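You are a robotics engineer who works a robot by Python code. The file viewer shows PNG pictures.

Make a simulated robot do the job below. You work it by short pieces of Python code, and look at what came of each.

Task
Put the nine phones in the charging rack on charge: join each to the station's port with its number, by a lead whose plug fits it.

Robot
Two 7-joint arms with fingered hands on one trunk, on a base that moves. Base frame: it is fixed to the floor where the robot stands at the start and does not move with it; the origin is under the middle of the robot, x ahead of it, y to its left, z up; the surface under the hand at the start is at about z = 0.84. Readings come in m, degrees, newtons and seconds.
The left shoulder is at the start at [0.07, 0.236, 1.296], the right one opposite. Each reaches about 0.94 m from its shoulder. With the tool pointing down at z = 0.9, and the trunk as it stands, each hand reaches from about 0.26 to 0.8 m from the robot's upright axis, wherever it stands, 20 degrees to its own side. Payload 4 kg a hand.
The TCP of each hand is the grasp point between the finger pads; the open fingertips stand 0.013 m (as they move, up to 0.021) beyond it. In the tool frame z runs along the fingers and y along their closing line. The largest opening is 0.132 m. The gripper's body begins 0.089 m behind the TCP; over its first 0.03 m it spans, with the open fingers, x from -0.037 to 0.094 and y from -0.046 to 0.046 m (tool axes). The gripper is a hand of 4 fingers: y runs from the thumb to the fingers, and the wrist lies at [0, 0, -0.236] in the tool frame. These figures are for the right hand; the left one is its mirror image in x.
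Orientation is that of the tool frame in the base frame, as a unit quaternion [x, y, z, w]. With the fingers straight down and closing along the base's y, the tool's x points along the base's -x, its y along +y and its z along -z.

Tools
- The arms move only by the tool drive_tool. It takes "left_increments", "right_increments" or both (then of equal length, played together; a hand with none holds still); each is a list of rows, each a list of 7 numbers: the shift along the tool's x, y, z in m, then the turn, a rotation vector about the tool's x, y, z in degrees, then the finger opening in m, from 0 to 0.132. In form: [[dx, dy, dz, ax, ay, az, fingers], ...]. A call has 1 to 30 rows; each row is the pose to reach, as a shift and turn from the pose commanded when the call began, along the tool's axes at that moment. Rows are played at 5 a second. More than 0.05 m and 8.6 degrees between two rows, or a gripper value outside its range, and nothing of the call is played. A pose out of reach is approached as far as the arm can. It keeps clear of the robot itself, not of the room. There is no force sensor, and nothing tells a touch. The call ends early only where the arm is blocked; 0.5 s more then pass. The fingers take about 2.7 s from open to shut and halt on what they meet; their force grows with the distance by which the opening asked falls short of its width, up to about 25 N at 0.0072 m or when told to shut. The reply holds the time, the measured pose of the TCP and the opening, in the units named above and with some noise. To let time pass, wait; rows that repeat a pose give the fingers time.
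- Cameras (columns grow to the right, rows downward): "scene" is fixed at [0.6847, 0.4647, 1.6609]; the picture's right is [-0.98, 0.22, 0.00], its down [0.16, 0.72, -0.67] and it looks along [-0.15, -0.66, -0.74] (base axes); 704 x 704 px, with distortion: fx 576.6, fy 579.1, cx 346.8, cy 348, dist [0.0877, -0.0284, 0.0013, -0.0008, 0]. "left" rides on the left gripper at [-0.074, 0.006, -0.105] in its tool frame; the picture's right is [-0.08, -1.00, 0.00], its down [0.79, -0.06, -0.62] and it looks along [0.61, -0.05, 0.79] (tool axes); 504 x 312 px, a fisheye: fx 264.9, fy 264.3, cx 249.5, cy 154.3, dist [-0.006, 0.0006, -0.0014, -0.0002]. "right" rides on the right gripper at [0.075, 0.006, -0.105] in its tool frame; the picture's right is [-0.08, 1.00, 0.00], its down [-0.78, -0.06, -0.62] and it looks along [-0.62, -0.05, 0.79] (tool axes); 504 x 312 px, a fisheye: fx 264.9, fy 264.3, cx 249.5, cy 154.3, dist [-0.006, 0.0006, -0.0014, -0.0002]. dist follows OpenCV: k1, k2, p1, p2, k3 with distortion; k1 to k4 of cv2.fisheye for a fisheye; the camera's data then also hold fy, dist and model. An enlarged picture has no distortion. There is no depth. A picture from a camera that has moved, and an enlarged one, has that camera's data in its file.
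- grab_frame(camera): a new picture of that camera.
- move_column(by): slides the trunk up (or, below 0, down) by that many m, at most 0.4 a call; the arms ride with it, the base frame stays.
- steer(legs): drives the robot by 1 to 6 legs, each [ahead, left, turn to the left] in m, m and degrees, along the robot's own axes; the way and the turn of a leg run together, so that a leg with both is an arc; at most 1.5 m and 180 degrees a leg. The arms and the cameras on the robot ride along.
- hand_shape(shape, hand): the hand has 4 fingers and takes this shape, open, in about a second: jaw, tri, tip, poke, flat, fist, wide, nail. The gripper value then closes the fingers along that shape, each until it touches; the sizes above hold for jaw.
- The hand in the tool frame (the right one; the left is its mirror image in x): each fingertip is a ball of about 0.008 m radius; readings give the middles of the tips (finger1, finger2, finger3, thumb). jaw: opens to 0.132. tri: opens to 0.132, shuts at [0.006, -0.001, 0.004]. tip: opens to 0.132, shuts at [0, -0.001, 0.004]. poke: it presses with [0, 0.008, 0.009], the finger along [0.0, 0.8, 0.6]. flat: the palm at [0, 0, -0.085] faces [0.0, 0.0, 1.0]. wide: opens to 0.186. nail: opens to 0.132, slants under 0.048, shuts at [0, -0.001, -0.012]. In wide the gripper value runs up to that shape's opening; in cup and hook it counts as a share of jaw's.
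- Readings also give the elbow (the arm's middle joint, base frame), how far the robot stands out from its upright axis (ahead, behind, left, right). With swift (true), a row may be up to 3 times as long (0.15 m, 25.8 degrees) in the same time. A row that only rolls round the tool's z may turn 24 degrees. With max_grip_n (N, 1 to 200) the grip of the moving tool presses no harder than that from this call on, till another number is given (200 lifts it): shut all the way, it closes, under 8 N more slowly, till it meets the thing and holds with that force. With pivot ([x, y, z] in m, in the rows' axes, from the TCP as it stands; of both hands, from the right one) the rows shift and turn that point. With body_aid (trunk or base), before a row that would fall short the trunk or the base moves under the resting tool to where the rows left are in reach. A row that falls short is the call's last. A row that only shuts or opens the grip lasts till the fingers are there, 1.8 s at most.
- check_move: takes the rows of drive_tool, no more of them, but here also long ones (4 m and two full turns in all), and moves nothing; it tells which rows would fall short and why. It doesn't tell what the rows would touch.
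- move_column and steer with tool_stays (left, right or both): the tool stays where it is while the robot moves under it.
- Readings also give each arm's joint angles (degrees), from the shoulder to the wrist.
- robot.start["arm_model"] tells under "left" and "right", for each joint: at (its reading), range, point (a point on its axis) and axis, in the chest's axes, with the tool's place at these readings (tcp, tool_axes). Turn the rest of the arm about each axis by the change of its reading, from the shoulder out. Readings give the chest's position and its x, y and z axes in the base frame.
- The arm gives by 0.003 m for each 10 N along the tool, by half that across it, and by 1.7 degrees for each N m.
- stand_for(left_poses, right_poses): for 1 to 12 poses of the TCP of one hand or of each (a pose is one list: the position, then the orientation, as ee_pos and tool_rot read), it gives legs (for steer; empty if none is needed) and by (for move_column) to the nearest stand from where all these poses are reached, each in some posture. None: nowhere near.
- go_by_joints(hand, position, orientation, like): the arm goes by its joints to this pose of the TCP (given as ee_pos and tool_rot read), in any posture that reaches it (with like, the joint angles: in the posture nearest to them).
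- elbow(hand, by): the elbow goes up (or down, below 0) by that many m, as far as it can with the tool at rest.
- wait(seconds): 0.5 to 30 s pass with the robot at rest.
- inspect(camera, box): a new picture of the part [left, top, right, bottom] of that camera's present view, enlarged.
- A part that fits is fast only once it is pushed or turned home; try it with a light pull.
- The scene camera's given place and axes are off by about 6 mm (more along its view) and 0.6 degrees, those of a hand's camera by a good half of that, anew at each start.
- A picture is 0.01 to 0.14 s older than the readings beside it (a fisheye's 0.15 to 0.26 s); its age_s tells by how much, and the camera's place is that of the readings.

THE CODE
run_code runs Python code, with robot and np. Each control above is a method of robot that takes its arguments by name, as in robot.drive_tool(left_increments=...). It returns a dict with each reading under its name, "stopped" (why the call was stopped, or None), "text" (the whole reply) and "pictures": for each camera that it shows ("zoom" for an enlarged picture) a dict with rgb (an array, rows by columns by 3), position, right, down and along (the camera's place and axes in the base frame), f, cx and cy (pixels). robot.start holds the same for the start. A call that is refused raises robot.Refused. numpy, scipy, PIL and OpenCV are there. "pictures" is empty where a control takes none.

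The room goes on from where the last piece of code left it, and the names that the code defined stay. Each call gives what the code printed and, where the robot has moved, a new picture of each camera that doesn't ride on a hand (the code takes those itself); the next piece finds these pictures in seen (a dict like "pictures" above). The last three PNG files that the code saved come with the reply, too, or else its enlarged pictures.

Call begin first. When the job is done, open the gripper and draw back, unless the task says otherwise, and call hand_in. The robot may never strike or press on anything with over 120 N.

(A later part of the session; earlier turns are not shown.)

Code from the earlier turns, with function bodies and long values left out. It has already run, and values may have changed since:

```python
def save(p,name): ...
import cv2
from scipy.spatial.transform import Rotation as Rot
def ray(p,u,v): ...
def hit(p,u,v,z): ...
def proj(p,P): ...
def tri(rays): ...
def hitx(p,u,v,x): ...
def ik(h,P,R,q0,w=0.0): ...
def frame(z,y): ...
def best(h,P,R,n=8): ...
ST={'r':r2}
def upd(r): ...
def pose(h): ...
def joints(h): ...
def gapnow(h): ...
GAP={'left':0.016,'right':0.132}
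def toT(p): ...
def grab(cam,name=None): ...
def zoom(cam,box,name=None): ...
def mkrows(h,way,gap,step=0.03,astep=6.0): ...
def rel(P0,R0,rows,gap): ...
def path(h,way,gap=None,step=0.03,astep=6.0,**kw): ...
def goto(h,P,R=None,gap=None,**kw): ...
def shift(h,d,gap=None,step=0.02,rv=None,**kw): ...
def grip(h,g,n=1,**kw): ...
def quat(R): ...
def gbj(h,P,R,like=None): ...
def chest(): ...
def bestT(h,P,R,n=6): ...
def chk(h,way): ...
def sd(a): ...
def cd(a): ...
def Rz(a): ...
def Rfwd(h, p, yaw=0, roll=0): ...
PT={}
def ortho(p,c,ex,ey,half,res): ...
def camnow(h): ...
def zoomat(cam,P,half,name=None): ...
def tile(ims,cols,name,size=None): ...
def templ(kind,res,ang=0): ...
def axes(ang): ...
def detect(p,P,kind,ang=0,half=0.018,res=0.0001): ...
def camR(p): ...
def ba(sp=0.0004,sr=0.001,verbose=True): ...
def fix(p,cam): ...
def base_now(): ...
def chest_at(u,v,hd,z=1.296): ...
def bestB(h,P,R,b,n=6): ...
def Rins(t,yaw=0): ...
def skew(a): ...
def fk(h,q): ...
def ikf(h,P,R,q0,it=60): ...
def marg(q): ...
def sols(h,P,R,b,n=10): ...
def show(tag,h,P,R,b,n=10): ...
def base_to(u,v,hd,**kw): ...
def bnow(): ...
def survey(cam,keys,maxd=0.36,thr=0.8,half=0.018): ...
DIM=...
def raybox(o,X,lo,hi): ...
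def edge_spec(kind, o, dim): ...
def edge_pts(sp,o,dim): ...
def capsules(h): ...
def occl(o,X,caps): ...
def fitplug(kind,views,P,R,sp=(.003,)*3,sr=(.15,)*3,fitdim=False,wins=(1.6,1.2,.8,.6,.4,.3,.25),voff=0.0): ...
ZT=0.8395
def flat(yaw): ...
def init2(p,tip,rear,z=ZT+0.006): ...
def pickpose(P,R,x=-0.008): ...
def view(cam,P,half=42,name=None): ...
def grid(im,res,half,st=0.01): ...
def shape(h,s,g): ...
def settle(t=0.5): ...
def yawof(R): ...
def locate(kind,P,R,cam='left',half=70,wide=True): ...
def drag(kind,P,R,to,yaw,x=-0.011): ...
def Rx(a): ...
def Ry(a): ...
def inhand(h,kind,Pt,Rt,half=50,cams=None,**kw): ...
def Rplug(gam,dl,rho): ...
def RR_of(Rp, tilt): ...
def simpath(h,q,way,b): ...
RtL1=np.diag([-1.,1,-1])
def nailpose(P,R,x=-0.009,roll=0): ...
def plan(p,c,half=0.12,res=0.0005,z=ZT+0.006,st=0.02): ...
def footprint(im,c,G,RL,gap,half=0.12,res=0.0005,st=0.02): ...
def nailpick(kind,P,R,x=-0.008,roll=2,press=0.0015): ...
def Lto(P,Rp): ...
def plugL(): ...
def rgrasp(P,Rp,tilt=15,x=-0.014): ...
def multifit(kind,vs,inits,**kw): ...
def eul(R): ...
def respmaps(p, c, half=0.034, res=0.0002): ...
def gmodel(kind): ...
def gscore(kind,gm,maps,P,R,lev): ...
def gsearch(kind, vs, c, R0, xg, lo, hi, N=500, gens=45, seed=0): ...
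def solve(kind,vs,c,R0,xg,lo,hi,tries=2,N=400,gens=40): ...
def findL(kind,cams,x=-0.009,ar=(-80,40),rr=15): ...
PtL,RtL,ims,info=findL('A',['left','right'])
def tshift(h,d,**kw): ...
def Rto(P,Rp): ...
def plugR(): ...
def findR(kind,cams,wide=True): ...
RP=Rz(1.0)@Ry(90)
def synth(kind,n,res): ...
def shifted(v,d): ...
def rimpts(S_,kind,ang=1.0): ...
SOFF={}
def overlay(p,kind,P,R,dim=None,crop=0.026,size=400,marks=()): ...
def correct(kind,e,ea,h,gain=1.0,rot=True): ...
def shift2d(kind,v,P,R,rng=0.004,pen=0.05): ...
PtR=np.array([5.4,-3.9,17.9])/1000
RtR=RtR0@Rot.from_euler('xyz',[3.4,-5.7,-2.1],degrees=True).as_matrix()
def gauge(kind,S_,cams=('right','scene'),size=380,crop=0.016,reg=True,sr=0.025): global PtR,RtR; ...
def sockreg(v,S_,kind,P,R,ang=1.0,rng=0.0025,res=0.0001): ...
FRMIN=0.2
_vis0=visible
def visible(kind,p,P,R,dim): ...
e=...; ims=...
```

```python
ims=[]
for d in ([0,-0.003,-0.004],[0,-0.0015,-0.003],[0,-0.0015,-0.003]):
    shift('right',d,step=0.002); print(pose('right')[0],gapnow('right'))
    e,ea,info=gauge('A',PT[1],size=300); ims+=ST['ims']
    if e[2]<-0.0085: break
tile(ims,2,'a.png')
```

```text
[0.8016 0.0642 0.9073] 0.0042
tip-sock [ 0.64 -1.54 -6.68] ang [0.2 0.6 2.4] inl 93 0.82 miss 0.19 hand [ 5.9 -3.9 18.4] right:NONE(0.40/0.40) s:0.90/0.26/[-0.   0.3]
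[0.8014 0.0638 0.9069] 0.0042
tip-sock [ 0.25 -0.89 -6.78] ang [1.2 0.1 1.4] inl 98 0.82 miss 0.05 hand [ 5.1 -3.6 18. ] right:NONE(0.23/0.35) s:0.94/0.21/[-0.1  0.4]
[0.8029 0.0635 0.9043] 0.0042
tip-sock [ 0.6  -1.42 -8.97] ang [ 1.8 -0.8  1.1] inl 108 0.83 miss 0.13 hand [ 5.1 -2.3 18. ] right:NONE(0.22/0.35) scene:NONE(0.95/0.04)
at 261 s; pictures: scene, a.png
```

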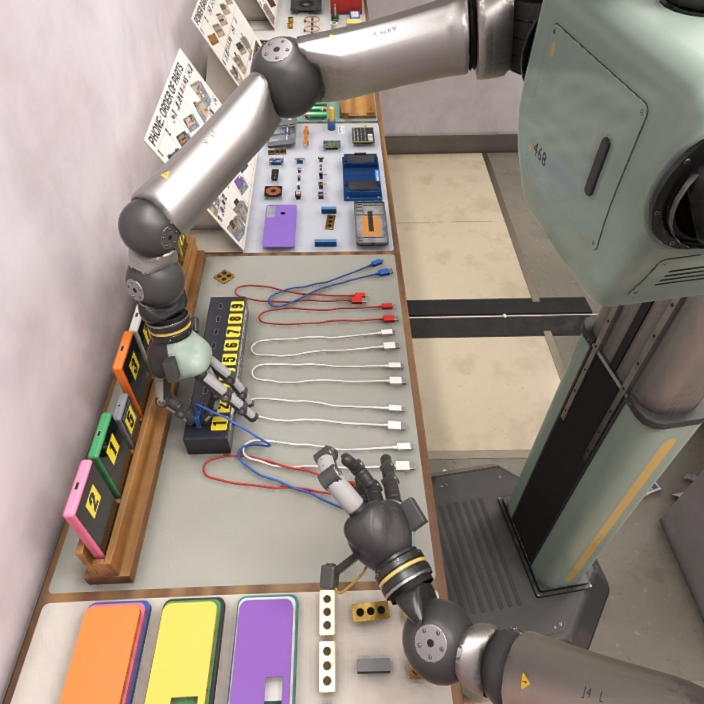

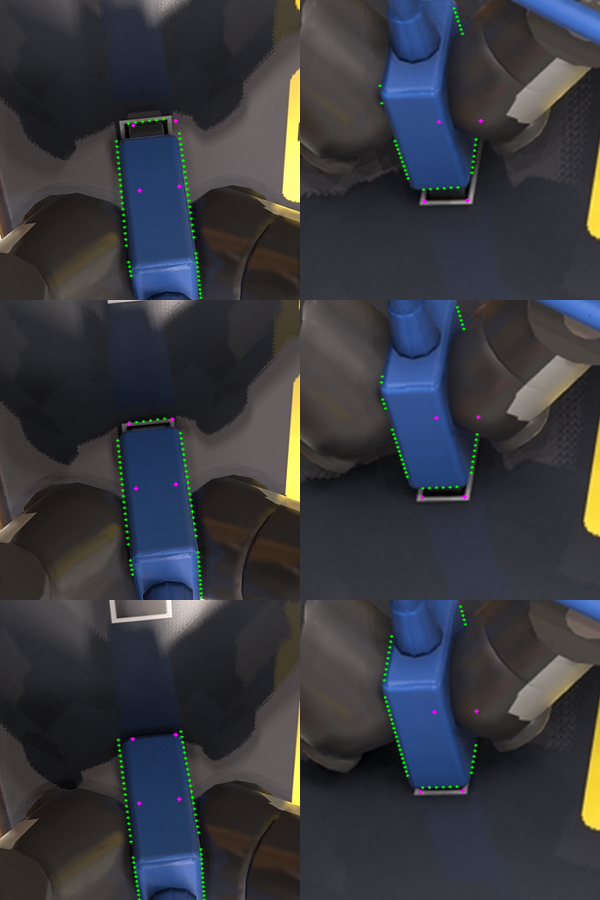

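```python
def peek(kind,tag='',cam='scene',size=240):
    P,R=ST['plug']; v=view(cam,P+[0,0,0.008],36 if cam=='scene' else 50); o=shift2d(kind,v,P,R,0.004,0.05); a=P+o-v['position']; a/=np.linalg.norm(a)
    P2,R2,info=fitplug(kind,[v],P+o,R,sp=(.0005,)*3,sr=(.02,)*3,wins=(.5,.3,.25))
    x=np.cross(a,[0,0,1.]);x/=np.linalg.norm(x); up=np.cross(x,a); S_=ST['S']
    print(tag,'side %.2f up %.2f mm (as height %.2f)'%((P2-S_)@x*1000,(P2-S_)@up*1000,(P2-S_)@up/up[2]*1000),info['inl'],pose('right')[0],gapnow('right'))
    return overlay(v,kind,P2,R2,size=size,crop=0.02,marks=[S_])
ST['S']=PT[1]; ims=[peek('A','now')]
shift('right',[0,0,-0.002]); ims.append(peek('A','push'))
shift('right',[0,0.005,0.0075],step=0.002); ims.append(peek('A','ease'))
shift('right',[0,0.001,0.002],step=0.002); ims.append(peek('A','pull'))
tile(ims,4,'a.png')
```

```text
now side 0.17 up 0.86 mm (as height 1.42) 0.86 [0.8029 0.0635 0.9042] 0.0043
push side 0.14 up 0.83 mm (as height 1.38) 0.86 [0.803  0.0636 0.904 ] 0.0043
ease side 0.06 up -0.26 mm (as height -0.42) 0.94 [0.8011 0.0649 0.9049] 0.0041
pull side 0.04 up -0.22 mm (as height -0.36) 0.94 [0.8009 0.0653 0.9052] 0.004
at 264 s; pictures: scene, a.png
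```

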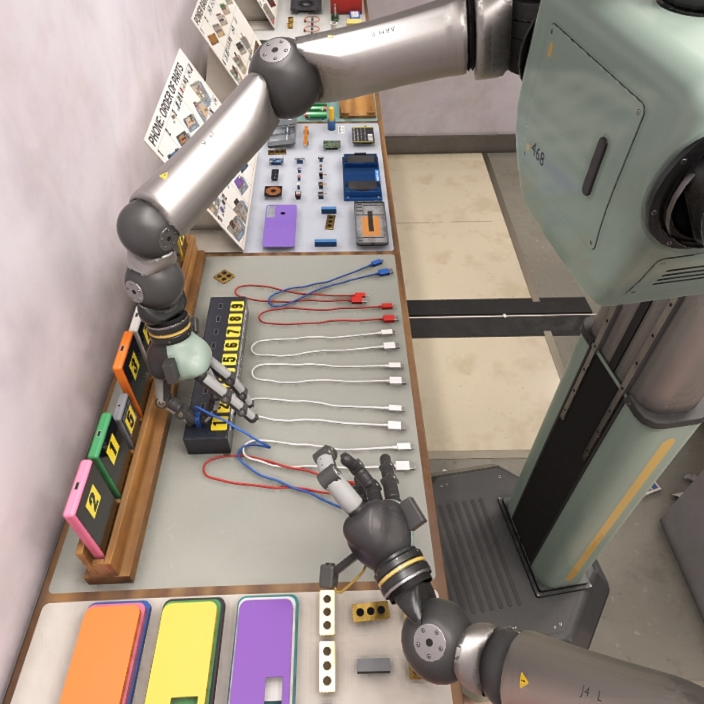

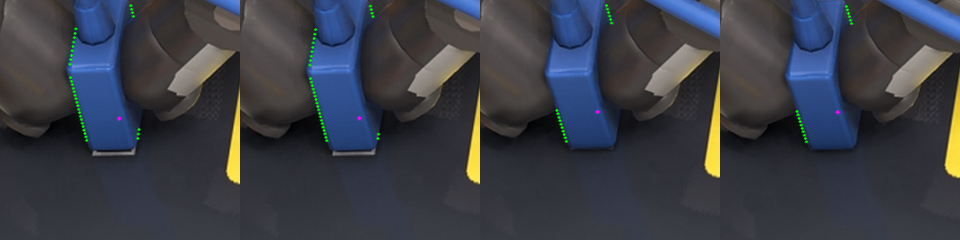

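```python
shift('right',[0,-0.001,-0.0015]); grip('right',0.024,2)
shift('right',[0,-0.02,0.025],step=0.01); shift('right',[0,-0.05,0.05])
ST['floor']=None
path('right',[([0.72,-0.2,1.08],Rins(15,30))])
print(peek('A','free').shape)
z=zoom('scene',[170,240,450,600],'a.png')
v=fix(grab('scene'),'scene')
def bench(c=(0.63,-0.05),half=0.36,res=0.0009,name='b.png'):
    v=fix(zoom('scene',[130,235,470,595]),'scene'); im=plan(v,c,half,res,st=0.04); n=im.shape[0]//2; k=int(0.245/res)
    im2=im[n-k:n+k].copy()
    c0=round(c[1]/0.04)*0.04
    for j in range(-int(half/0.04),int(half/0.04)+1): cv2.putText(im2,f'{(c0-j*0.04)*100:.0f}',(int(n+j*0.04/res)-9,11),0,0.42,(255,0,255),1,cv2.LINE_AA)
    tile([im2],1,name); return v
v=bench()
```

```text
free side 0.06 up 0.01 mm (as height 0.02) 0.71 [ 0.7228 -0.2009  1.0797] 0.0254
(240, 240, 3)
at 272 s; pictures: scene, a.png, b.png
```

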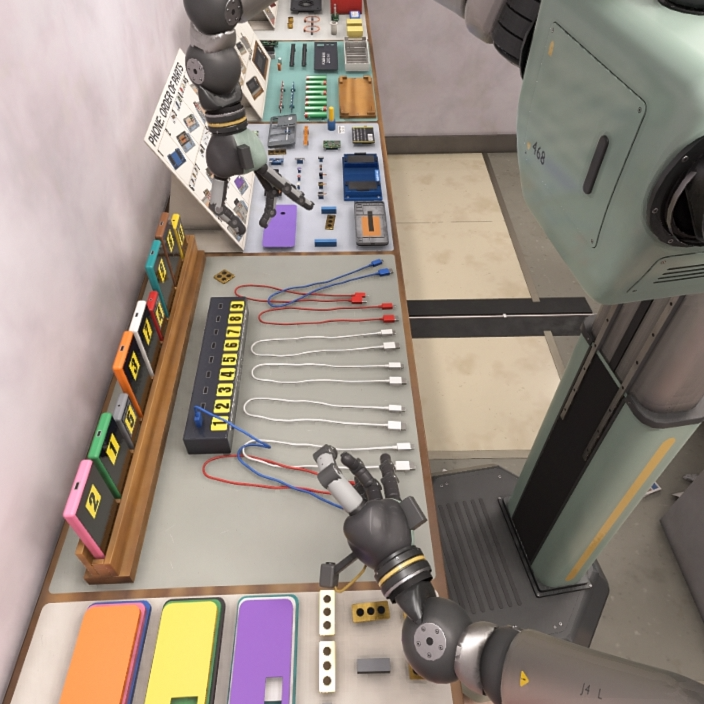

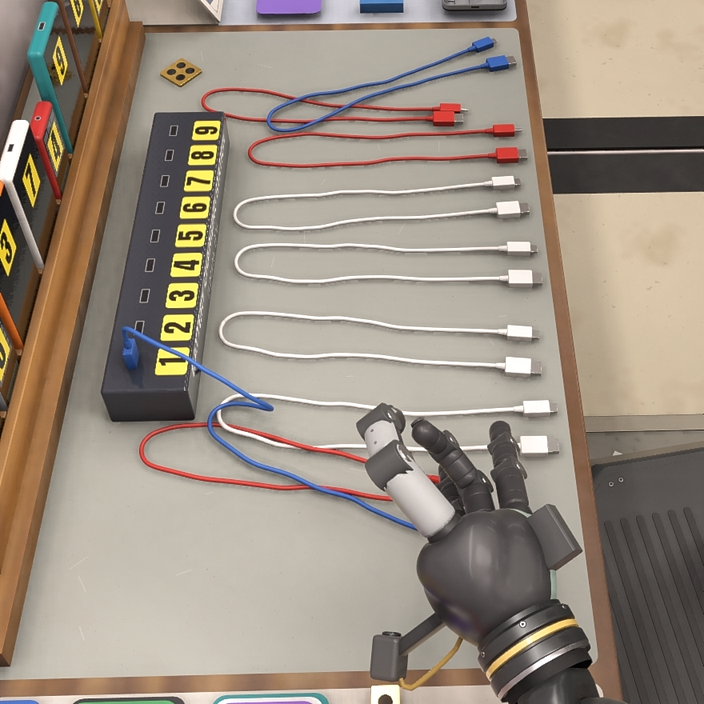

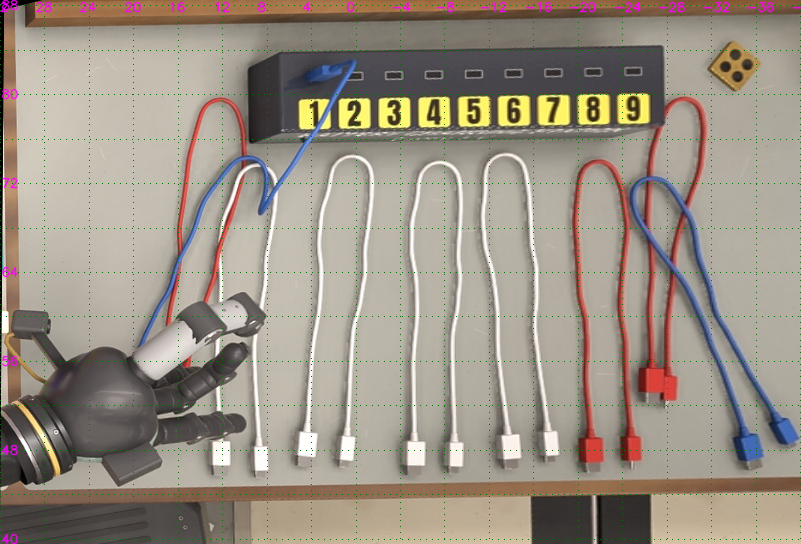

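```python
def down(yaw=180): return Rz(yaw)@RtL1.T
def left_to_pick(P,yaw=180,h=0.03,roll=0):
    G,RL=nailpose(np.array(P),Rz(yaw),roll=roll); P0,R0=pose('left'); w=[]
    if R0[2,2]>-0.9: w.append((np.array([0.56,(P0[1]+G[1])/2+0.02,1.03]),Rplug(120,15,30)@RtL1.T))
    if np.linalg.norm(P0[:2]-G[:2])>0.03:
        if P0[2]<0.9: w.append((np.array([P0[0],P0[1],0.92]),R0))
        w.append((np.array([G[0]+0.01,G[1],0.93]),RL))
    w.append((G+[0,0,h],RL)); return path('left',w,step=0.035,astep=7.5)
def locate(kind,P,yaw,half=75,rng=0.008,ya=14):
    settle(); R=Rz(yaw); P=np.array([P[0],P[1],ZT+0.004]); v=view('left',P+R@[-0.008,0,0],half); ST['vs']=[v]
    P,R,s=gsearch(kind,[v],P+R@[-0.01,0,0],R,-0.01,[-rng,-rng,-1e-5,-1,-1,-ya],[rng,rng,1e-5,1,1,ya],N=200,gens=30)
    P[2]=ZT+0.004
    P,R,info=fitplug(kind,[v],P,Rz(yawof(R)),sp=(.002,.002,.0003),sr=(.02,.02,.05),wins=(.8,.5,.35,.25))
    print('loc',P,round(yawof(R),1),round(s,1),info['n'],info['inl']); return P,R,info,overlay(v,kind,P,R,size=330,crop=0.05)
shape('left','nail',0.024)
PA=[0.467,0.122,0.8435]
print(left_to_pick(PA,180,h=0.035,roll=3),joints('left'))
PA,RA,info,im=locate('A',PA,180)
G,RL=nailpose(PA,RA,-0.008,3)
vv=view('left',G+[0.0,-0.02,0],150)
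tile([cv2.resize(im,(481,481)),footprint(plan(vv,G+[0,-0.03,0]),G+[0,-0.03,0],G,RL,0.024)],2,'a.png')
```

```text
short left 0.1953 91.7 [  82.1   67.4 -147.1  144.3   37.3  -36.3  -88.9] ['left hand out of reach, approached as far as the arm can: row 8 (row 8: joint 3, 4 at its end (1 is at the shoulder); short by 0.002 m and 4.0 degrees)']
False [  82.1   67.4 -147.1  144.3   37.3  -36.3  -88.9]
loc [0.4652 0.1192 0.8435] 179.6 24.9 126 0.72
at 275 s; pictures: scene, a.png
```

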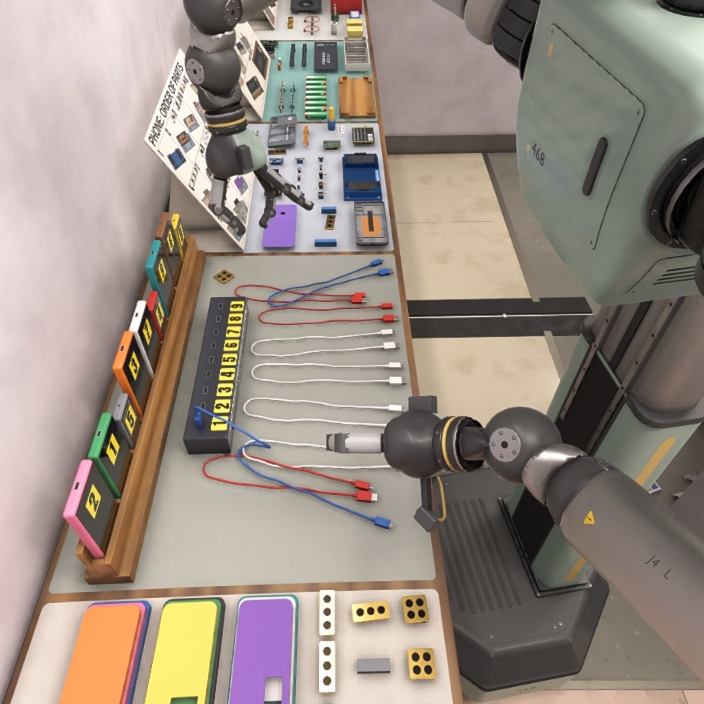

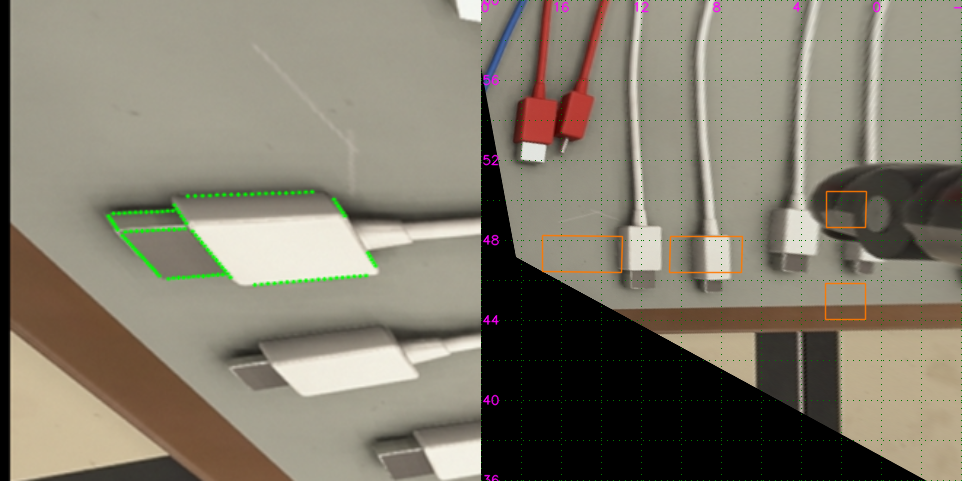

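```python
def chkway(h,way):
    P0,R0=pose(h); rows=mkrows(h,way,GAP[h],0.15,25)
    t=robot.check_move(**{h+'_increments':rel(P0,R0,rows[:30],GAP[h])})['text']; return t.startswith('every row'),t
def tryways(h,ways,**kw):
    for i,w in enumerate(ways):
        ok,t=chkway(h,w)
        if ok: return path(h,w,**kw)
    print('NO WAY',h,t[:400]); return False
def left_to_pick(P,yaw=180,h=0.03,roll=0):
    G,RL=nailpose(np.array(P),Rz(yaw),roll=roll); P0,R0=pose('left'); bv=base_now()[1]; ways=[]
    end=[(np.array([G[0]+0.01,G[1],0.93]),RL),(G+[0,0,h],RL)]
    if R0[2,2]>-0.9:
        for u,dv in((0.64,0.1),(0.68,0.05),(0.62,0.2)):
            ways.append([(np.array([u,bv+dv,1.02]),Rplug(85,20,35)@RtL1.T),(np.array([u-0.05,(bv+dv+G[1])/2,0.98]),down(120))]+end)
    elif np.linalg.norm(P0[:2]-G[:2])>0.03: ways=[([(np.array([P0[0],P0[1],0.92]),R0)] if P0[2]<0.9 else [])+end]
    else: ways=[end[1:]]
    return tryways('left',ways,step=0.035,astep=7.5)
print(left_to_pick(PA,180,h=0.035,roll=4),joints('left'))
PA,RA,info,im=locate('A',PA,180)
G,RL=nailpose(PA,RA,-0.008,3)
vv=view('left',G+[0.0,-0.02,0],150)
tile([cv2.resize(im,(481,481)),footprint(plan(vv,G+[0,-0.03,0]),G+[0,-0.03,0],G,RL,0.024)],2,'a.png')
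```

```text
True [  77.4   22.2 -118.3  123.2  -62.9  -27.6   86.6]
loc [0.4666 0.1206 0.8435] 180.1 21.7 138 0.77
at 281 s; pictures: scene, a.png
```

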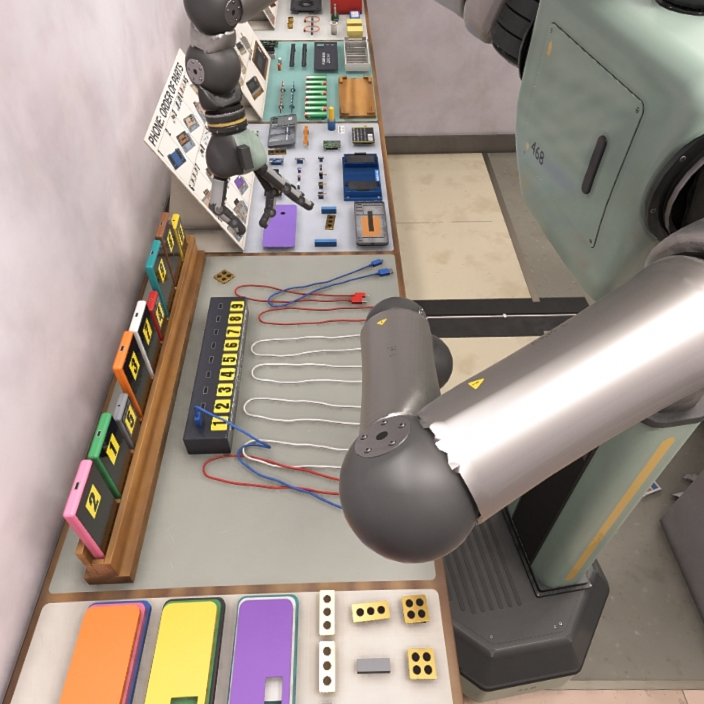

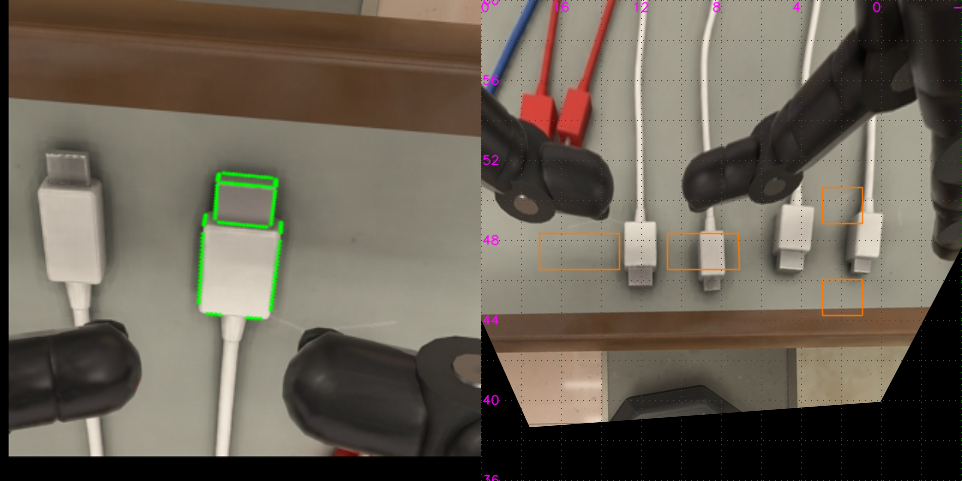

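```python
P_,R_,s=gsearch('C',ST['vs'],np.array([0.473,0.084,ZT+0.004]),Rz(180),-0.01,[-.005,-.005,-1e-5,-1,-1,-8],[.005,.005,1e-5,1,1,8],N=200,gens=30)
print(fitplug('C',ST['vs'],P_,R_,sp=(.002,.002,.0003),sr=(.02,.02,.05),fitdim=True,wins=(.8,.5,.35,.25))[2])
def nailpick(kind,P,R,x=-0.008,roll=4,press=0.0015,firm=12,dy=0.0):
    global PtL,RtL
    G,RL=nailpose(P,R,x,roll); G=G+[0,0,0.0005+0.015*sd(abs(roll))]+RL[:,1]*dy
    goto('left',G+[0,0,0.014],RL); e=pose('left')[0]-G-[0,0,0.014]
    shift('left',np.array([0,0,-0.008])-0.5*e,step=0.008); e=pose('left')[0]-G-[0,0,0.006]
    shift('left',np.array([0,0,-0.005-press])-0.4*e,step=0.004)
    grip('left',0.0,2,max_grip_n=5); g=gapnow('left'); dz=pose('left')[0]-G
    shift('left',[0,0,0.02],step=0.008); g1=gapnow('left')
    grip('left',0.0,2,max_grip_n=firm); print('pick gap',g,g1,gapnow('left'),'dz',dz)
    PtL,RtL,ims,info=findL(kind,['left'],x,ar=(-25,20))
    return ims,info
ims,info=nailpick('A',PA,RA,roll=5,dy=-0.001)
p=grab('left'); tile([cv2.resize(ims[0],(312,312)),p['rgb']],2,'a.png')
```

```text
{'n': 120, 'inl': 0.88, 'dim': array([0.021 , 0.0117, 0.0079, 0.0076, 0.0082, 0.0018]), 'off': array([[ 0.,  0., -0.]]), 'sd': array([0.0002, 0.0001, 0.0003, 0.0179, 0.0187, 0.0064])}
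pick gap 0.01 0.0092 0.0081 dz [-0.0003 -0.0004 -0.0002]
in left [-8.  -2.4 -2.9] [-1.5 -2.2 -0. ] score 12.7 103 0.79 [[-0.0, 0.0, 0.0]]
at 287 s; pictures: scene, a.png
```

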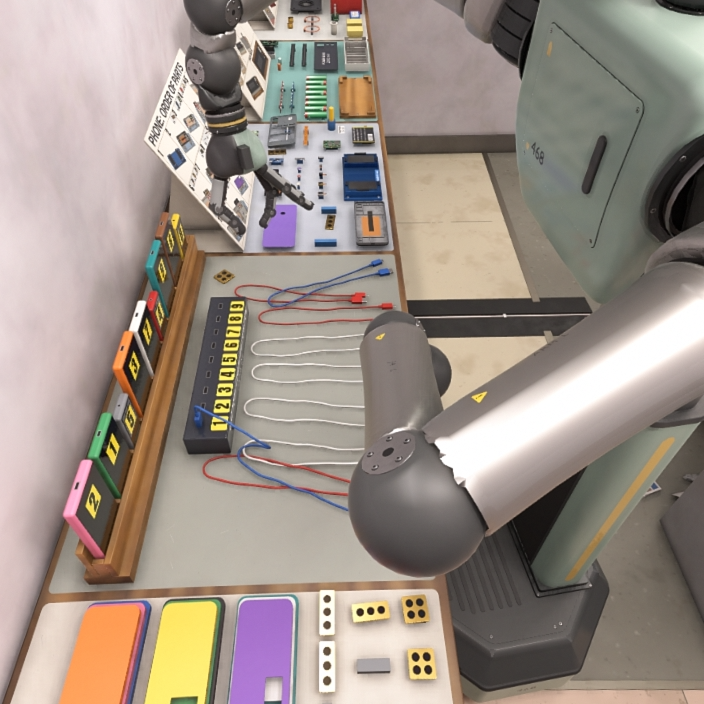

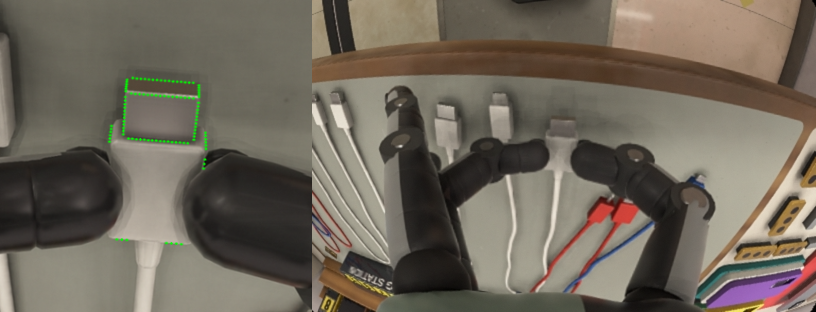

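```python
TILT=8
RtR0=RR_of(np.eye(3),TILT).T; PtR0=np.array([0,-0.001,0.0045])+RtR0@[0.0155,0,0]
def carry(H,Rq):
    P,Rp=plugL(); y0=yawof(Rp)
    w=[Lto(P+[0.025,0,0.06],Rp),Lto([0.6*0.5+H[0]*0.45,(P[1]+H[1])/2,H[2]-0.02],Rplug(115,12,25)),Lto(H+[-0.01,0,0],Rplug(80,25,50)),Lto(H,Rq)]
    return tryways('left',[w],step=0.03,astep=6)
def rpre(back=(0.025,0,-0.055)):
    P,Rp=plugL(); G,RRt=rgrasp(P,Rp,TILT,-0.0155); pre=G+RRt@np.array(back); P0,R0=pose('right')
    if np.linalg.norm(P0-pre)<0.06: return tryways('right',[[(pre,RRt)]])
    far=pre+RRt@[0.02,0,-0.04]
    return tryways('right',[[(far+[0.02,-0.08,0.01],Rins(20,80)),(far,RRt),(pre,RRt)],[(far,RRt),(pre,RRt)]],step=0.035,astep=7.5)
H=np.array([0.67,0.06,1.02]); Rq=Rplug(52,35,70)
print(carry(H,Rq),joints('left'))
PtL,RtL,ims,info=findL('A',['left','scene']); P,Rp=plugL(); print(Rp)
tile(ims,2,'a.png'); z=zoomat('scene',P+[0,0,-0.05],130,'b.png')
```

```text
True [  69.4   46.6 -123.3  117.    26.9   -8.1  -84.4]
in left [-7.7 -5.1 -5.1] [ 0.4 -4.1  0. ] score 18.9 123 0.62 [[-0.1, -0.1, -0.1], [0.2, 0.3, -0.3]]
[[ 0.4862 -0.6238 -0.612 ]
 [ 0.6607 -0.196   0.7247]
 [-0.5719 -0.7566  0.3168]]
at 294 s; pictures: scene, a.png, b.png
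```

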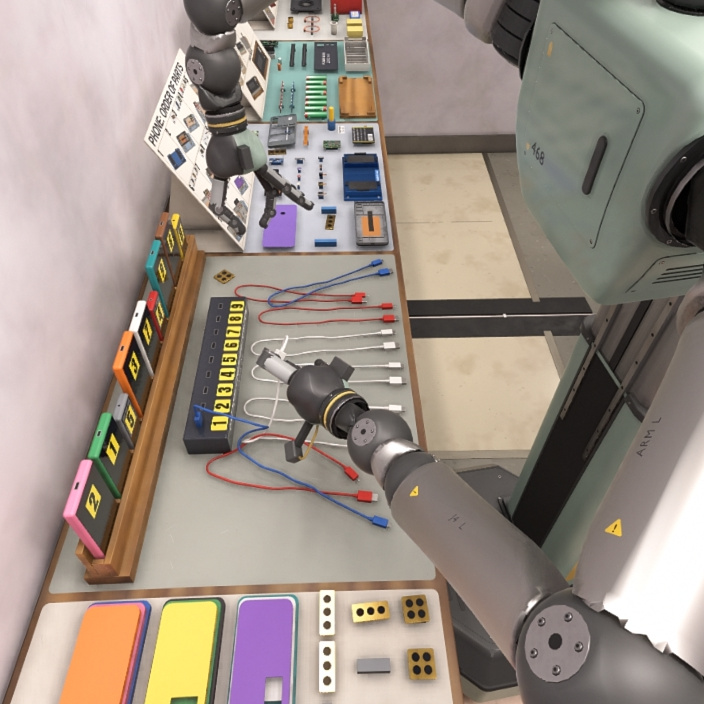

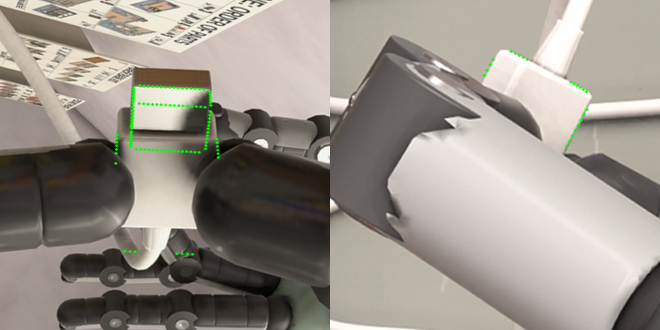

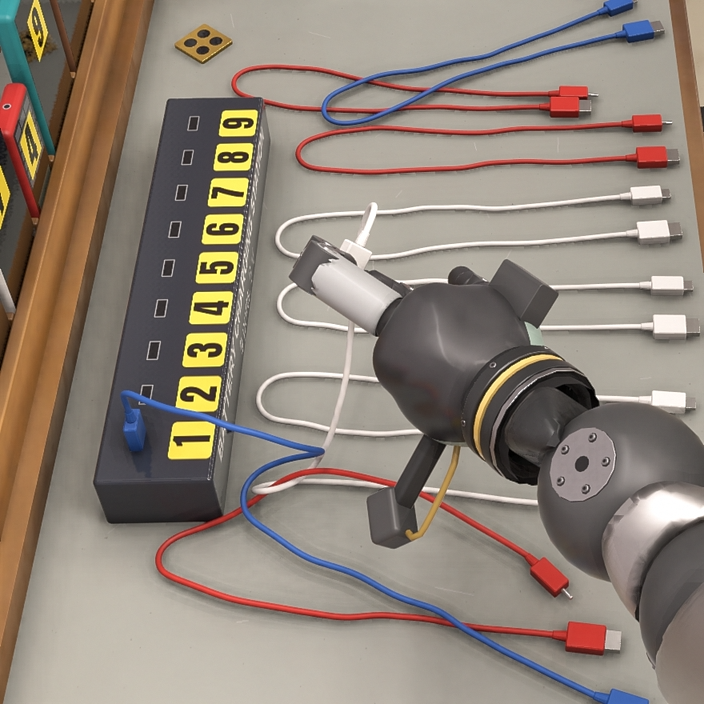

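```python
RtL=RtL1@Ry(-18); PtL=np.array([0,-0.004,-0.003])+RtL@[0.008,0,0]
print(rpre(),joints('right'))
PtL,RtL,ims,info=findL('A',['left','right','scene']); P,Rp=plugL(); print(Rp)
tile(ims,3,'a.png'); p=grab('right','b.png')
```

```text
True [  93.9   64.9 -121.4  131.4  -11.5   -9.1 -161.2]
in left [-9.1 -3.7 -2.3] [ 0.4 -7.7 -0.7] score 30.7 253 0.9 [[0.9, -0.1, 0.2], [-0.1, -0.0, -0.2], [-1.3, 0.1, -0.3]]
[[ 0.4547 -0.6171 -0.6422]
 [ 0.7053 -0.1908  0.6828]
 [-0.5439 -0.7634  0.3485]]
at 300 s; pictures: scene, a.png, b.png
```

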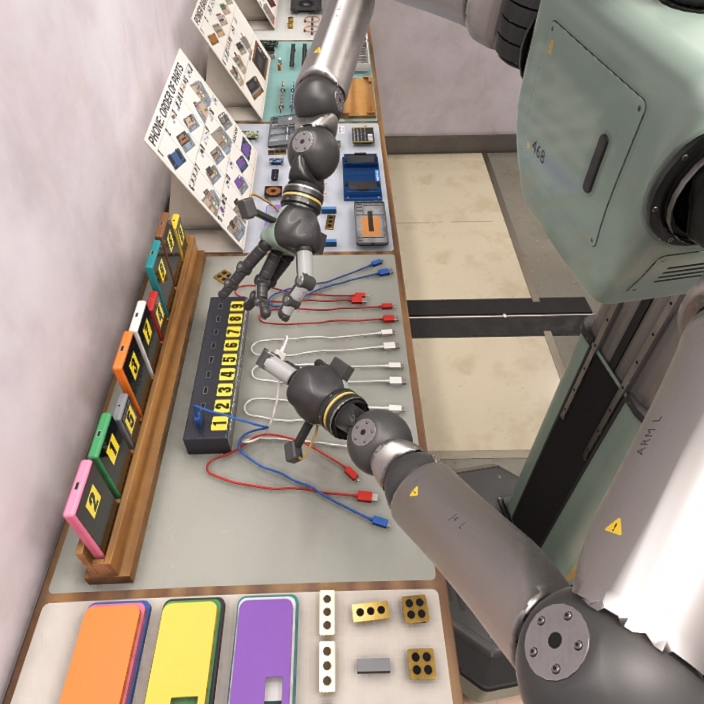

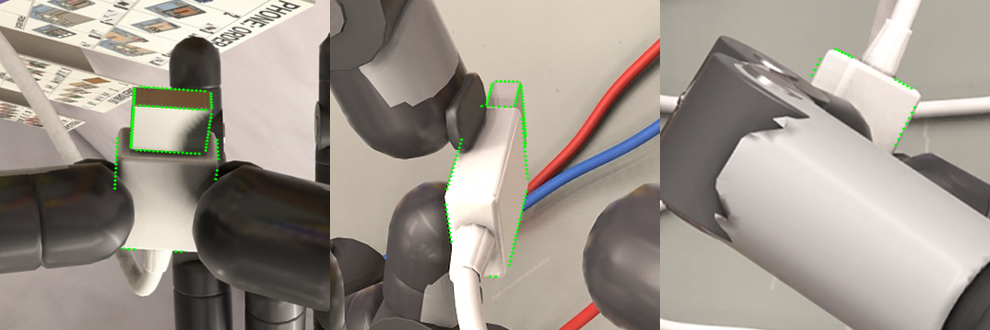

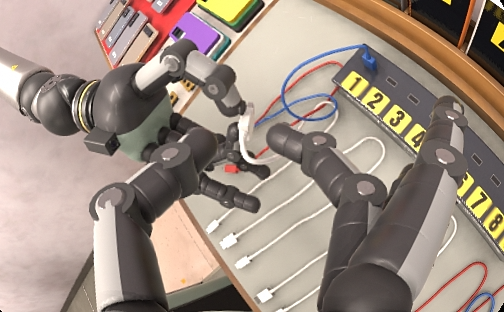

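```python
def take(kind,x=-0.0165):
    global PtR,RtR,PtL,RtL
    P,Rp=plugL(); G,RRt=rgrasp(P,Rp,TILT,x); grip('right',0.028)
    if not path('right',[(G+RRt@[0.012,0,-0.018],RRt),(G,RRt)],step=0.015): return None
    settle(); vr=view('right',P+Rp@[-0.008,0,0],60); o=shift2d(kind,vr,P,Rp,0.003,0.1)
    Ph,Rh=pose('right'); err=(P+o+Rp@[x,0,0])-(Ph+Rh@[0,-0.0015,0.0045]); print('take err',(Rh.T@err*1000).round(1))
    im=overlay(vr,kind,P+o,Rp,size=330)
    if np.linalg.norm(err)>0.006: return [im]
    if np.linalg.norm(err)>0.0007: shift('right',err)
    grip('right',0.0,2,max_grip_n=10); g=gapnow('right')
    if not 0.003<g<0.011: print('bad gap',g); return [im]
    grip('left',0.03,2); grip('right',0.0,2,max_grip_n=25); print('right gap',g,gapnow('right'))
    RtR=RtR0; PtR=np.array([0,-0.002,0.004])+RtR0@[-x,0,0]
    tshift('left',[0,0,-0.07],step=0.025)
    PtR,RtR,ims,info=findR(kind,['right','left','scene']); ST['took']=True
    return [im]+ims
def toport(kind,S_,h=0.012):
    shift('left',[-0.03,0.09,0.02],step=0.035); P,Rp=plugR(); l=DIM[kind][3]
    w=[Rto([0.72,(P[1]+S_[1])/2,max(P[2],S_[2]+0.06)],Rplug(26,62,35)),Rto(S_+[-0.015,0,0.07],RP),Rto(S_+[0,0,0.045],RP)]
    if not tryways('right',[w],step=0.03,astep=7): return False
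    return True
ST['took']=False; ims=take('A'); tile(ims,4,'a.png',(260,260))
if ST['took'] and toport('A',PT[2]):
    PtR,RtR,ims,info=findR('A',['right','scene'],wide=False); print(joints('right'))
    goto('right',*Rto(PT[2]+[0,0,0.0088+0.008],RP),step=0.012); ST['floor']=PT[2][2]
    e,ea,info=gauge('A',PT[2],size=330); tile(ims+ST['ims'],4,'b.png',(260,260))
```

```text
take err [-1.   2.7 -2.4]
right gap 0.0055 0.0048
in right [ 3.2 -2.7 20.7] [ 0.8 -4.1 -0.5] score 38.1 351 0.8 [[0.4, -0.1, -0.0], [1.4, 0.2, -0.9], [-0.2, 0.2, -0.1]]
in right [ 1.5 -3.5 20.9] [ 0.3 -5.1  2.3] score 24.6 144 0.87 [[-0.5, -0.1, -0.1], [0.3, 0.0, 0.0]]
[  87.2   16.6 -106.2   68.1  -67.2   11.2  -28.1]
tip-sock [ 1.76 -0.41  8.44] ang [-1.3 -0.1 -0.2] inl 143 0.85 miss 0.2 hand [ 1.7 -4.9 20.9] r:0.62/0.59/[1. 0.] s:0.68/0.78/[-0.1 -0.3]
at 318 s; pictures: scene, a.png, b.png
```

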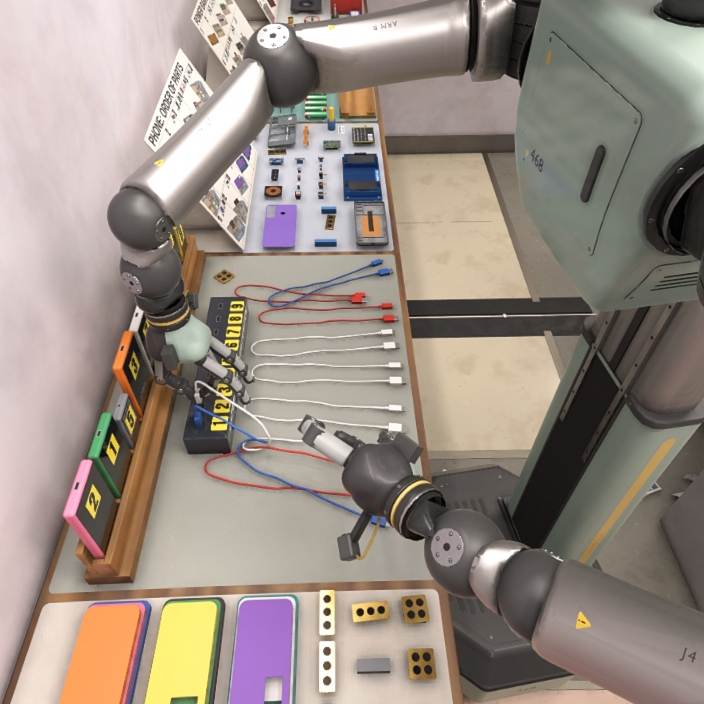

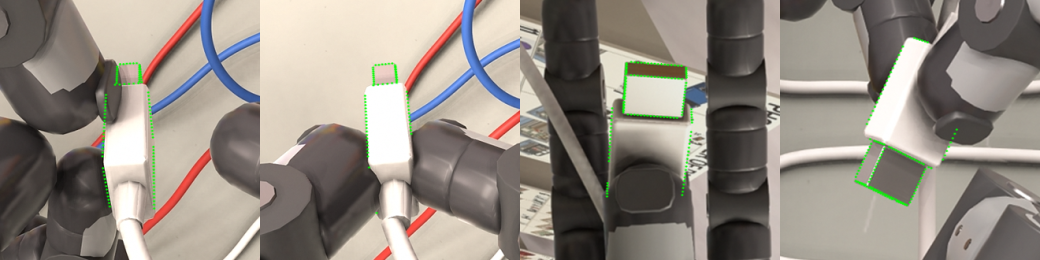

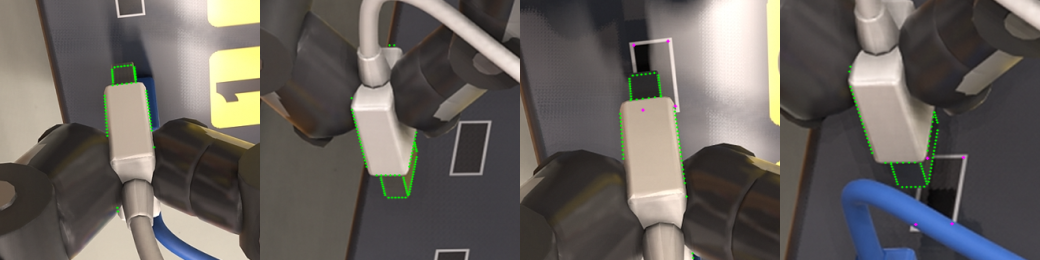

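```python
for k in PT: SOFF[('scene',tuple(PT[k].round(4)))]=np.array([-0.0001,0.0002,0])
def align(kind,S_,e,ea,info,tol=0.00035,cams=('right','scene'),n=6):
    for i in range(n):
        if not info['ok']:
            e,ea,info=gauge(kind,S_,cams,size=300)
            if not info['ok']: print('no reliable measure'); return e,ea,info,False
        if e[2]<0.0035 and np.abs(e[:2]).max()<tol and np.abs(ea[:2]).max()<1.8 and (kind=='R' or abs(ea[2])<2.5): return e,ea,info,True
        h=0.0045 if e[2]>0.007 else 0.0025
        a=np.array(ea)*(0.8 if np.abs(ea).max()>1.2 else 0)
        if kind=='R': a[2]=0
        correct(kind,e,a,h,gain=1.0 if np.abs(e[:2]).max()>0.001 or e[2]>0.004 else 0.8)
        e,ea,info=gauge(kind,S_,cams,size=300)
    return e,ea,info,False
def push(kind,S_,e,cams=('right','scene'),extra=0.0075):
    l=DIM[kind][3]; cmd=e[2]; lat=np.zeros(3); zt=pose('right')[1][:,2]*[1,1,0]; ims=[]; lag=0; ST['S']=S_
    d=np.array([-e[0]*0.5,-e[1]*0.5,-e[2]-0.0035])
    for i in range(7):
        shift('right',d,step=0.002); cmd+=d[2]; lat+=d*[1,1,0]*(i>0); ST['push']=(cmd,lat.copy())
        e,ea,info=gauge(kind,S_,cams,size=260); ims+=ST['ims']; lag=e[2]-cmd
        if i==0 and e[2]>-0.0008: print('did not enter'); return False,ims
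        if np.abs(ea[:2]).max()>7: print('leans'); return False,ims
        if cmd<-(l+extra)+0.0003: break
        dz=min(0.0035,cmd+l+extra); g=(e-ST['plug'][1][:,0]*(l+0.0165))*[1,1,0]
        fb=-np.clip(g,-0.0012,0.0012)*(0.9 if info['ok'] else 0.4)
        d=np.array([0,0,-dz])-2.6*zt*dz*(0.5 if e[2]>-l+0.001 else 1)+fb
    print('cmd',round(cmd*1000,1),'lat',(lat*1000).round(1)); return e[2]<-l+0.0013,ims
def ease(kind,pull=0.0018):
    cmd,lat=ST['push']; l=DIM[kind][3]
    a=peek(kind,'pushed'); shift('right',-lat+[0,0,-l-cmd],step=0.003); b=peek(kind,'eased')
    if pull:
        shift('right',[0,0,pull]); c=peek(kind,'pulled'); shift('right',[0,0,-pull-0.001]); return [a,b,c]
    return [a,b]
def letgo(back=(0,-0.02,0.03)):
    grip('right',0.022,2); shift('right',np.array(back),step=0.01)
e,ea,info,ok=align('A',PT[2],e,ea,info); ims=ST['ims']
if ok: ok,ims2=push('A',PT[2],e); ims=[cv2.resize(i,(260,260)) for i in ims]+ims2
print(ok); tile(ims,4,'a.png',(240,240))
```

```text
tip-sock [-0.57  0.32  3.93] ang [-0.   0.  -0.1] inl 147 0.9 miss 0.09 hand [ 0.6 -5.3 20.2] r:0.75/0.46/[-0.7 -0.7] s:0.67/0.57/[-0.1 -1.2]
tip-sock [-0.05 -0.07  2.35] ang [-1.5 -0.2 -0.3] inl 138 0.88 miss 0.08 hand [ 1.4 -3.9 20.8] r:0.72/0.41/[-1.2 -0.9] s:0.69/0.56/[-0.1 -1.2]
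tip-sock [ 0.29 -0.94 -0.94] ang [-3.  -0.5  0.2] inl 100 0.78 miss 0.45 hand [ 2.  -3.7 21.2] right:NONE(0.31/0.41) scene:NONE(0.55/0.46)
tip-sock [ 0.66 -1.41 -1.54] ang [-4.4 -0.3  1. ] inl 99 0.84 miss 0.39 hand [ 2.6 -3.4 21.6] right:NONE(0.40/0.31) scene:NONE(0.00/0.00)
tip-sock [ 1.03 -0.98 -1.27] ang [-5.5  0.1  4.3] inl 92 0.7 miss 0.81 hand [ 2.1 -3.6 21.3] right:NONE(0.42/0.33) scene:NONE(0.00/0.00)
tip-sock [ 0.65 -0.45 -0.46] ang [-6.5  0.4  4.5] inl 106 0.64 miss 0.48 hand [ 0.7 -2.3 20.6] right:NONE(0.31/0.41) s:0.67/0.50/[-0.2 -1.2]
tip-sock [ 0.02 -1.18 -0.9 ] ang [-7.1  0.6  0.6] inl 109 0.77 miss 0.39 hand [ 1.  -1.8 20.8] right:NONE(0.38/0.33) scene:NONE(0.00/0.00)
leans
False
at 325 s; pictures: scene, a.png
```

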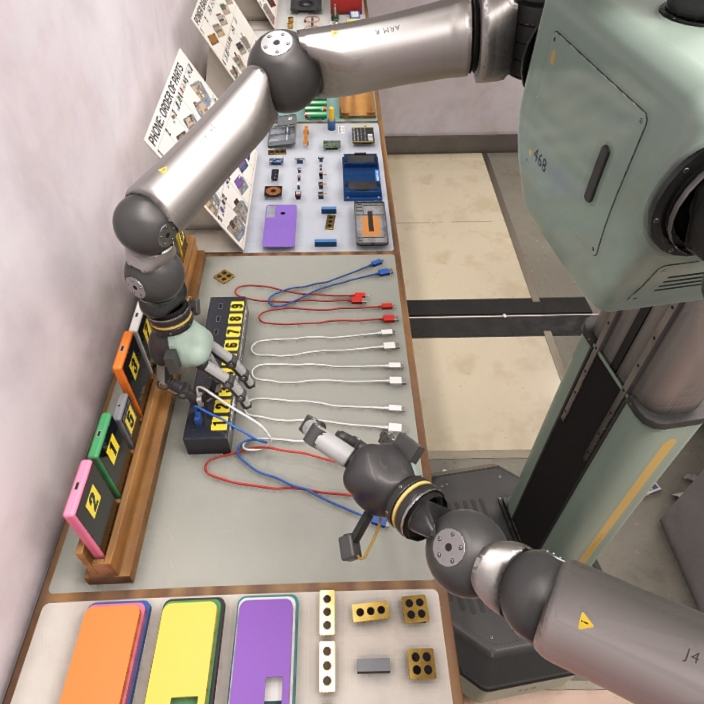

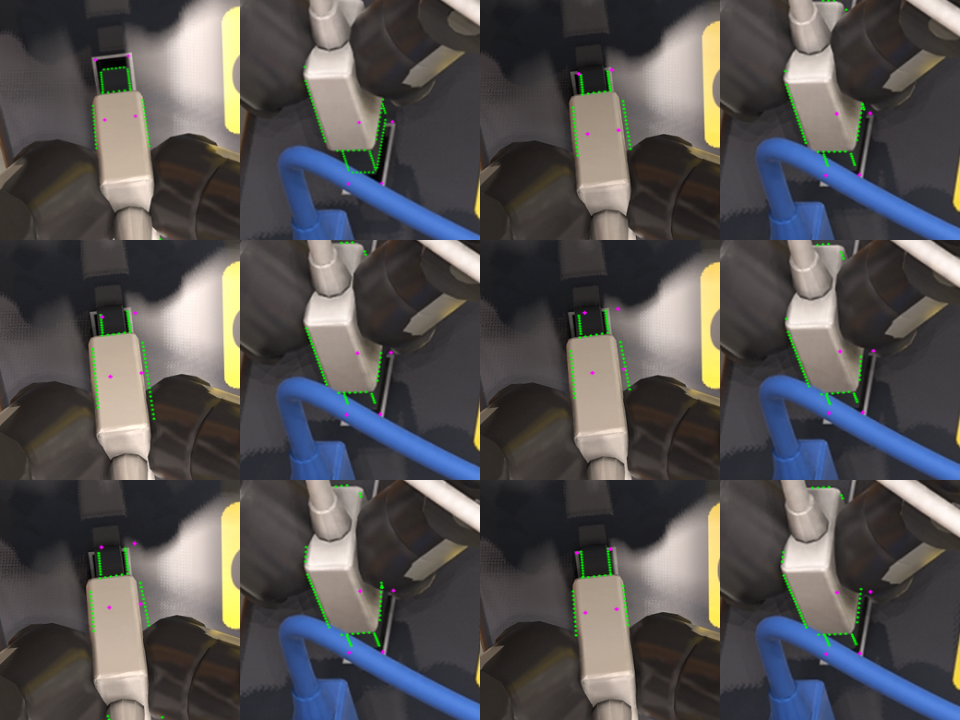

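```python
cmd,lat=ST['push']; print(cmd,lat)
shift('right',-lat+[0,0,-cmd+0.005],step=0.004)
FIXED={('scene',tuple(PT[k].round(4))):np.array([-0.0001,0.0003,0]) for k in PT}
def gauge(kind,S_,cams=('right','scene'),size=380,crop=0.016,reg=True,sr=0.025):
    global PtR,RtR
    settle(); P,R=plugR(); Ph,Rh=pose('right'); c=(P+S_)/2+[0,0,0.004]
    vs=[view(k,c,50 if k=='right' else 36) for k in cams]; ST['vs']=vs
    ws=[];msg=[];ds=[];rays=[];Pg=P; ok=True
    for k,v in zip(cams,vs):
        o=shift2d(kind,v,Pg,R,0.003 if k=='right' else 0.004,0.15 if k=='right' else 0.05); Pv=Pg+o
        key=(k,tuple(S_.round(4)))
        if key in FIXED: d=FIXED[key]
        else:
            d,sc,fr=sockreg(v,S_,kind,Pv,R,rng=0.004 if k!='scene' else 0.002) if reg else (None,0,0)
            if d is not None and sc>0.6 and fr>FRMIN: SOFF[key]=d; msg.append(f'{k[0]}:{sc:.2f}/{fr:.2f}/{(d[:2]*1000).round(1)}')
            else: d=SOFF.get(key,np.zeros(3))*(1 if k!='right' else 0.5); msg.append(f'{k}:NONE({sc:.2f}/{fr:.2f})'); ok=ok and k!='right' and key in SOFF
        ws.append(shifted(v,d)); ds.append(d); x=Pv-v['position']; rays.append((ws[-1]['position'],x/np.linalg.norm(x)))
        if k=='right':
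            a=rays[0][1]; Pg=Pv-(d-a*(a@d))
    P1,miss=tri(rays) if len(ws)>1 else (Pg,[0])
    P2,R2,info=fitplug(kind,ws,P1,R,voff=0.00015,sp=(.001,)*3,sr=(sr,)*3,wins=(.6,.4,.3,.25))
    Pr=P2+ds[0]; Pr=vs[0]['position']+(Pr-vs[0]['position'])/np.linalg.norm(Pr-vs[0]['position'])*np.linalg.norm(P-vs[0]['position'])
    PtR=Rh.T@(Pr-Ph); RtR=Rh.T@R2; ST['plug']=(P2,R2)
    tip=P2+R2[:,0]*DIM[kind][3]; ea=Rot.from_matrix(R2@RP.T).as_rotvec(degrees=True)
    info['ok']=ok and max(miss)<0.0006 and info['inl']>0.62
    print('tip',((tip-S_)*1000).round(2),'ang',ea.round(1),'inl',info['inl'],'miss',round(max(miss)*1000,2),' '.join(msg))
    ST['ims']=[overlay(w,kind,P2+o,R2,size=size,crop=crop+0.004,marks=rimpts(S_,kind)) for w,o in zip(ws,info['off'])]
    return tip-S_,ea,info
ST['floor']=None
PtR,RtR,ims,info=findR('A',['right','scene'],wide=False); ST['floor']=PT[2][2]
e,ea,info=gauge('A',PT[2],size=330)
e,ea,info,ok=align('A',PT[2],e,ea,info); print(ok)
tile(ST['ims'],2,'a.png',(400,400))
```

```text
-0.016300000000000002 [ 0.0006 -0.0032  0.    ]
in right [ 0.5 -2.8 18.9] [-0.9 -6.4 -1.1] score 18.3 149 0.65 [[-0.7, 0.0, 0.1], [0.9, 0.1, 0.2]]
tip [-0.16 -0.4   7.69] ang [-2.5 -1.2  1.9] inl 0.63 miss 0.11 r:0.63/0.58/[-1.6 -3. ]
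tip [ 0.34 -1.41  3.69] ang [-1.2 -0.1 -0.5] inl 0.84 miss 0.01 r:0.62/0.42/[ 0.2 -3.2]
tip [-0.57 -0.02  2.7 ] ang [-0.9  0.1 -0.7] inl 0.84 miss 0.12 r:0.80/0.44/[-0.9 -0. ]
tip [ 0.65 -0.28  2.74] ang [-1.3 -0.6 -1.8] inl 0.84 miss 0.31 r:0.64/0.46/[ 0.4 -1.1]
tip [-0.1   0.23  2.5 ] ang [-0.2  0.3  0.3] inl 0.74 miss 0.0 r:0.66/0.49/[ 0.  -0.3]
True
at 332 s; pictures: scene, a.png
```

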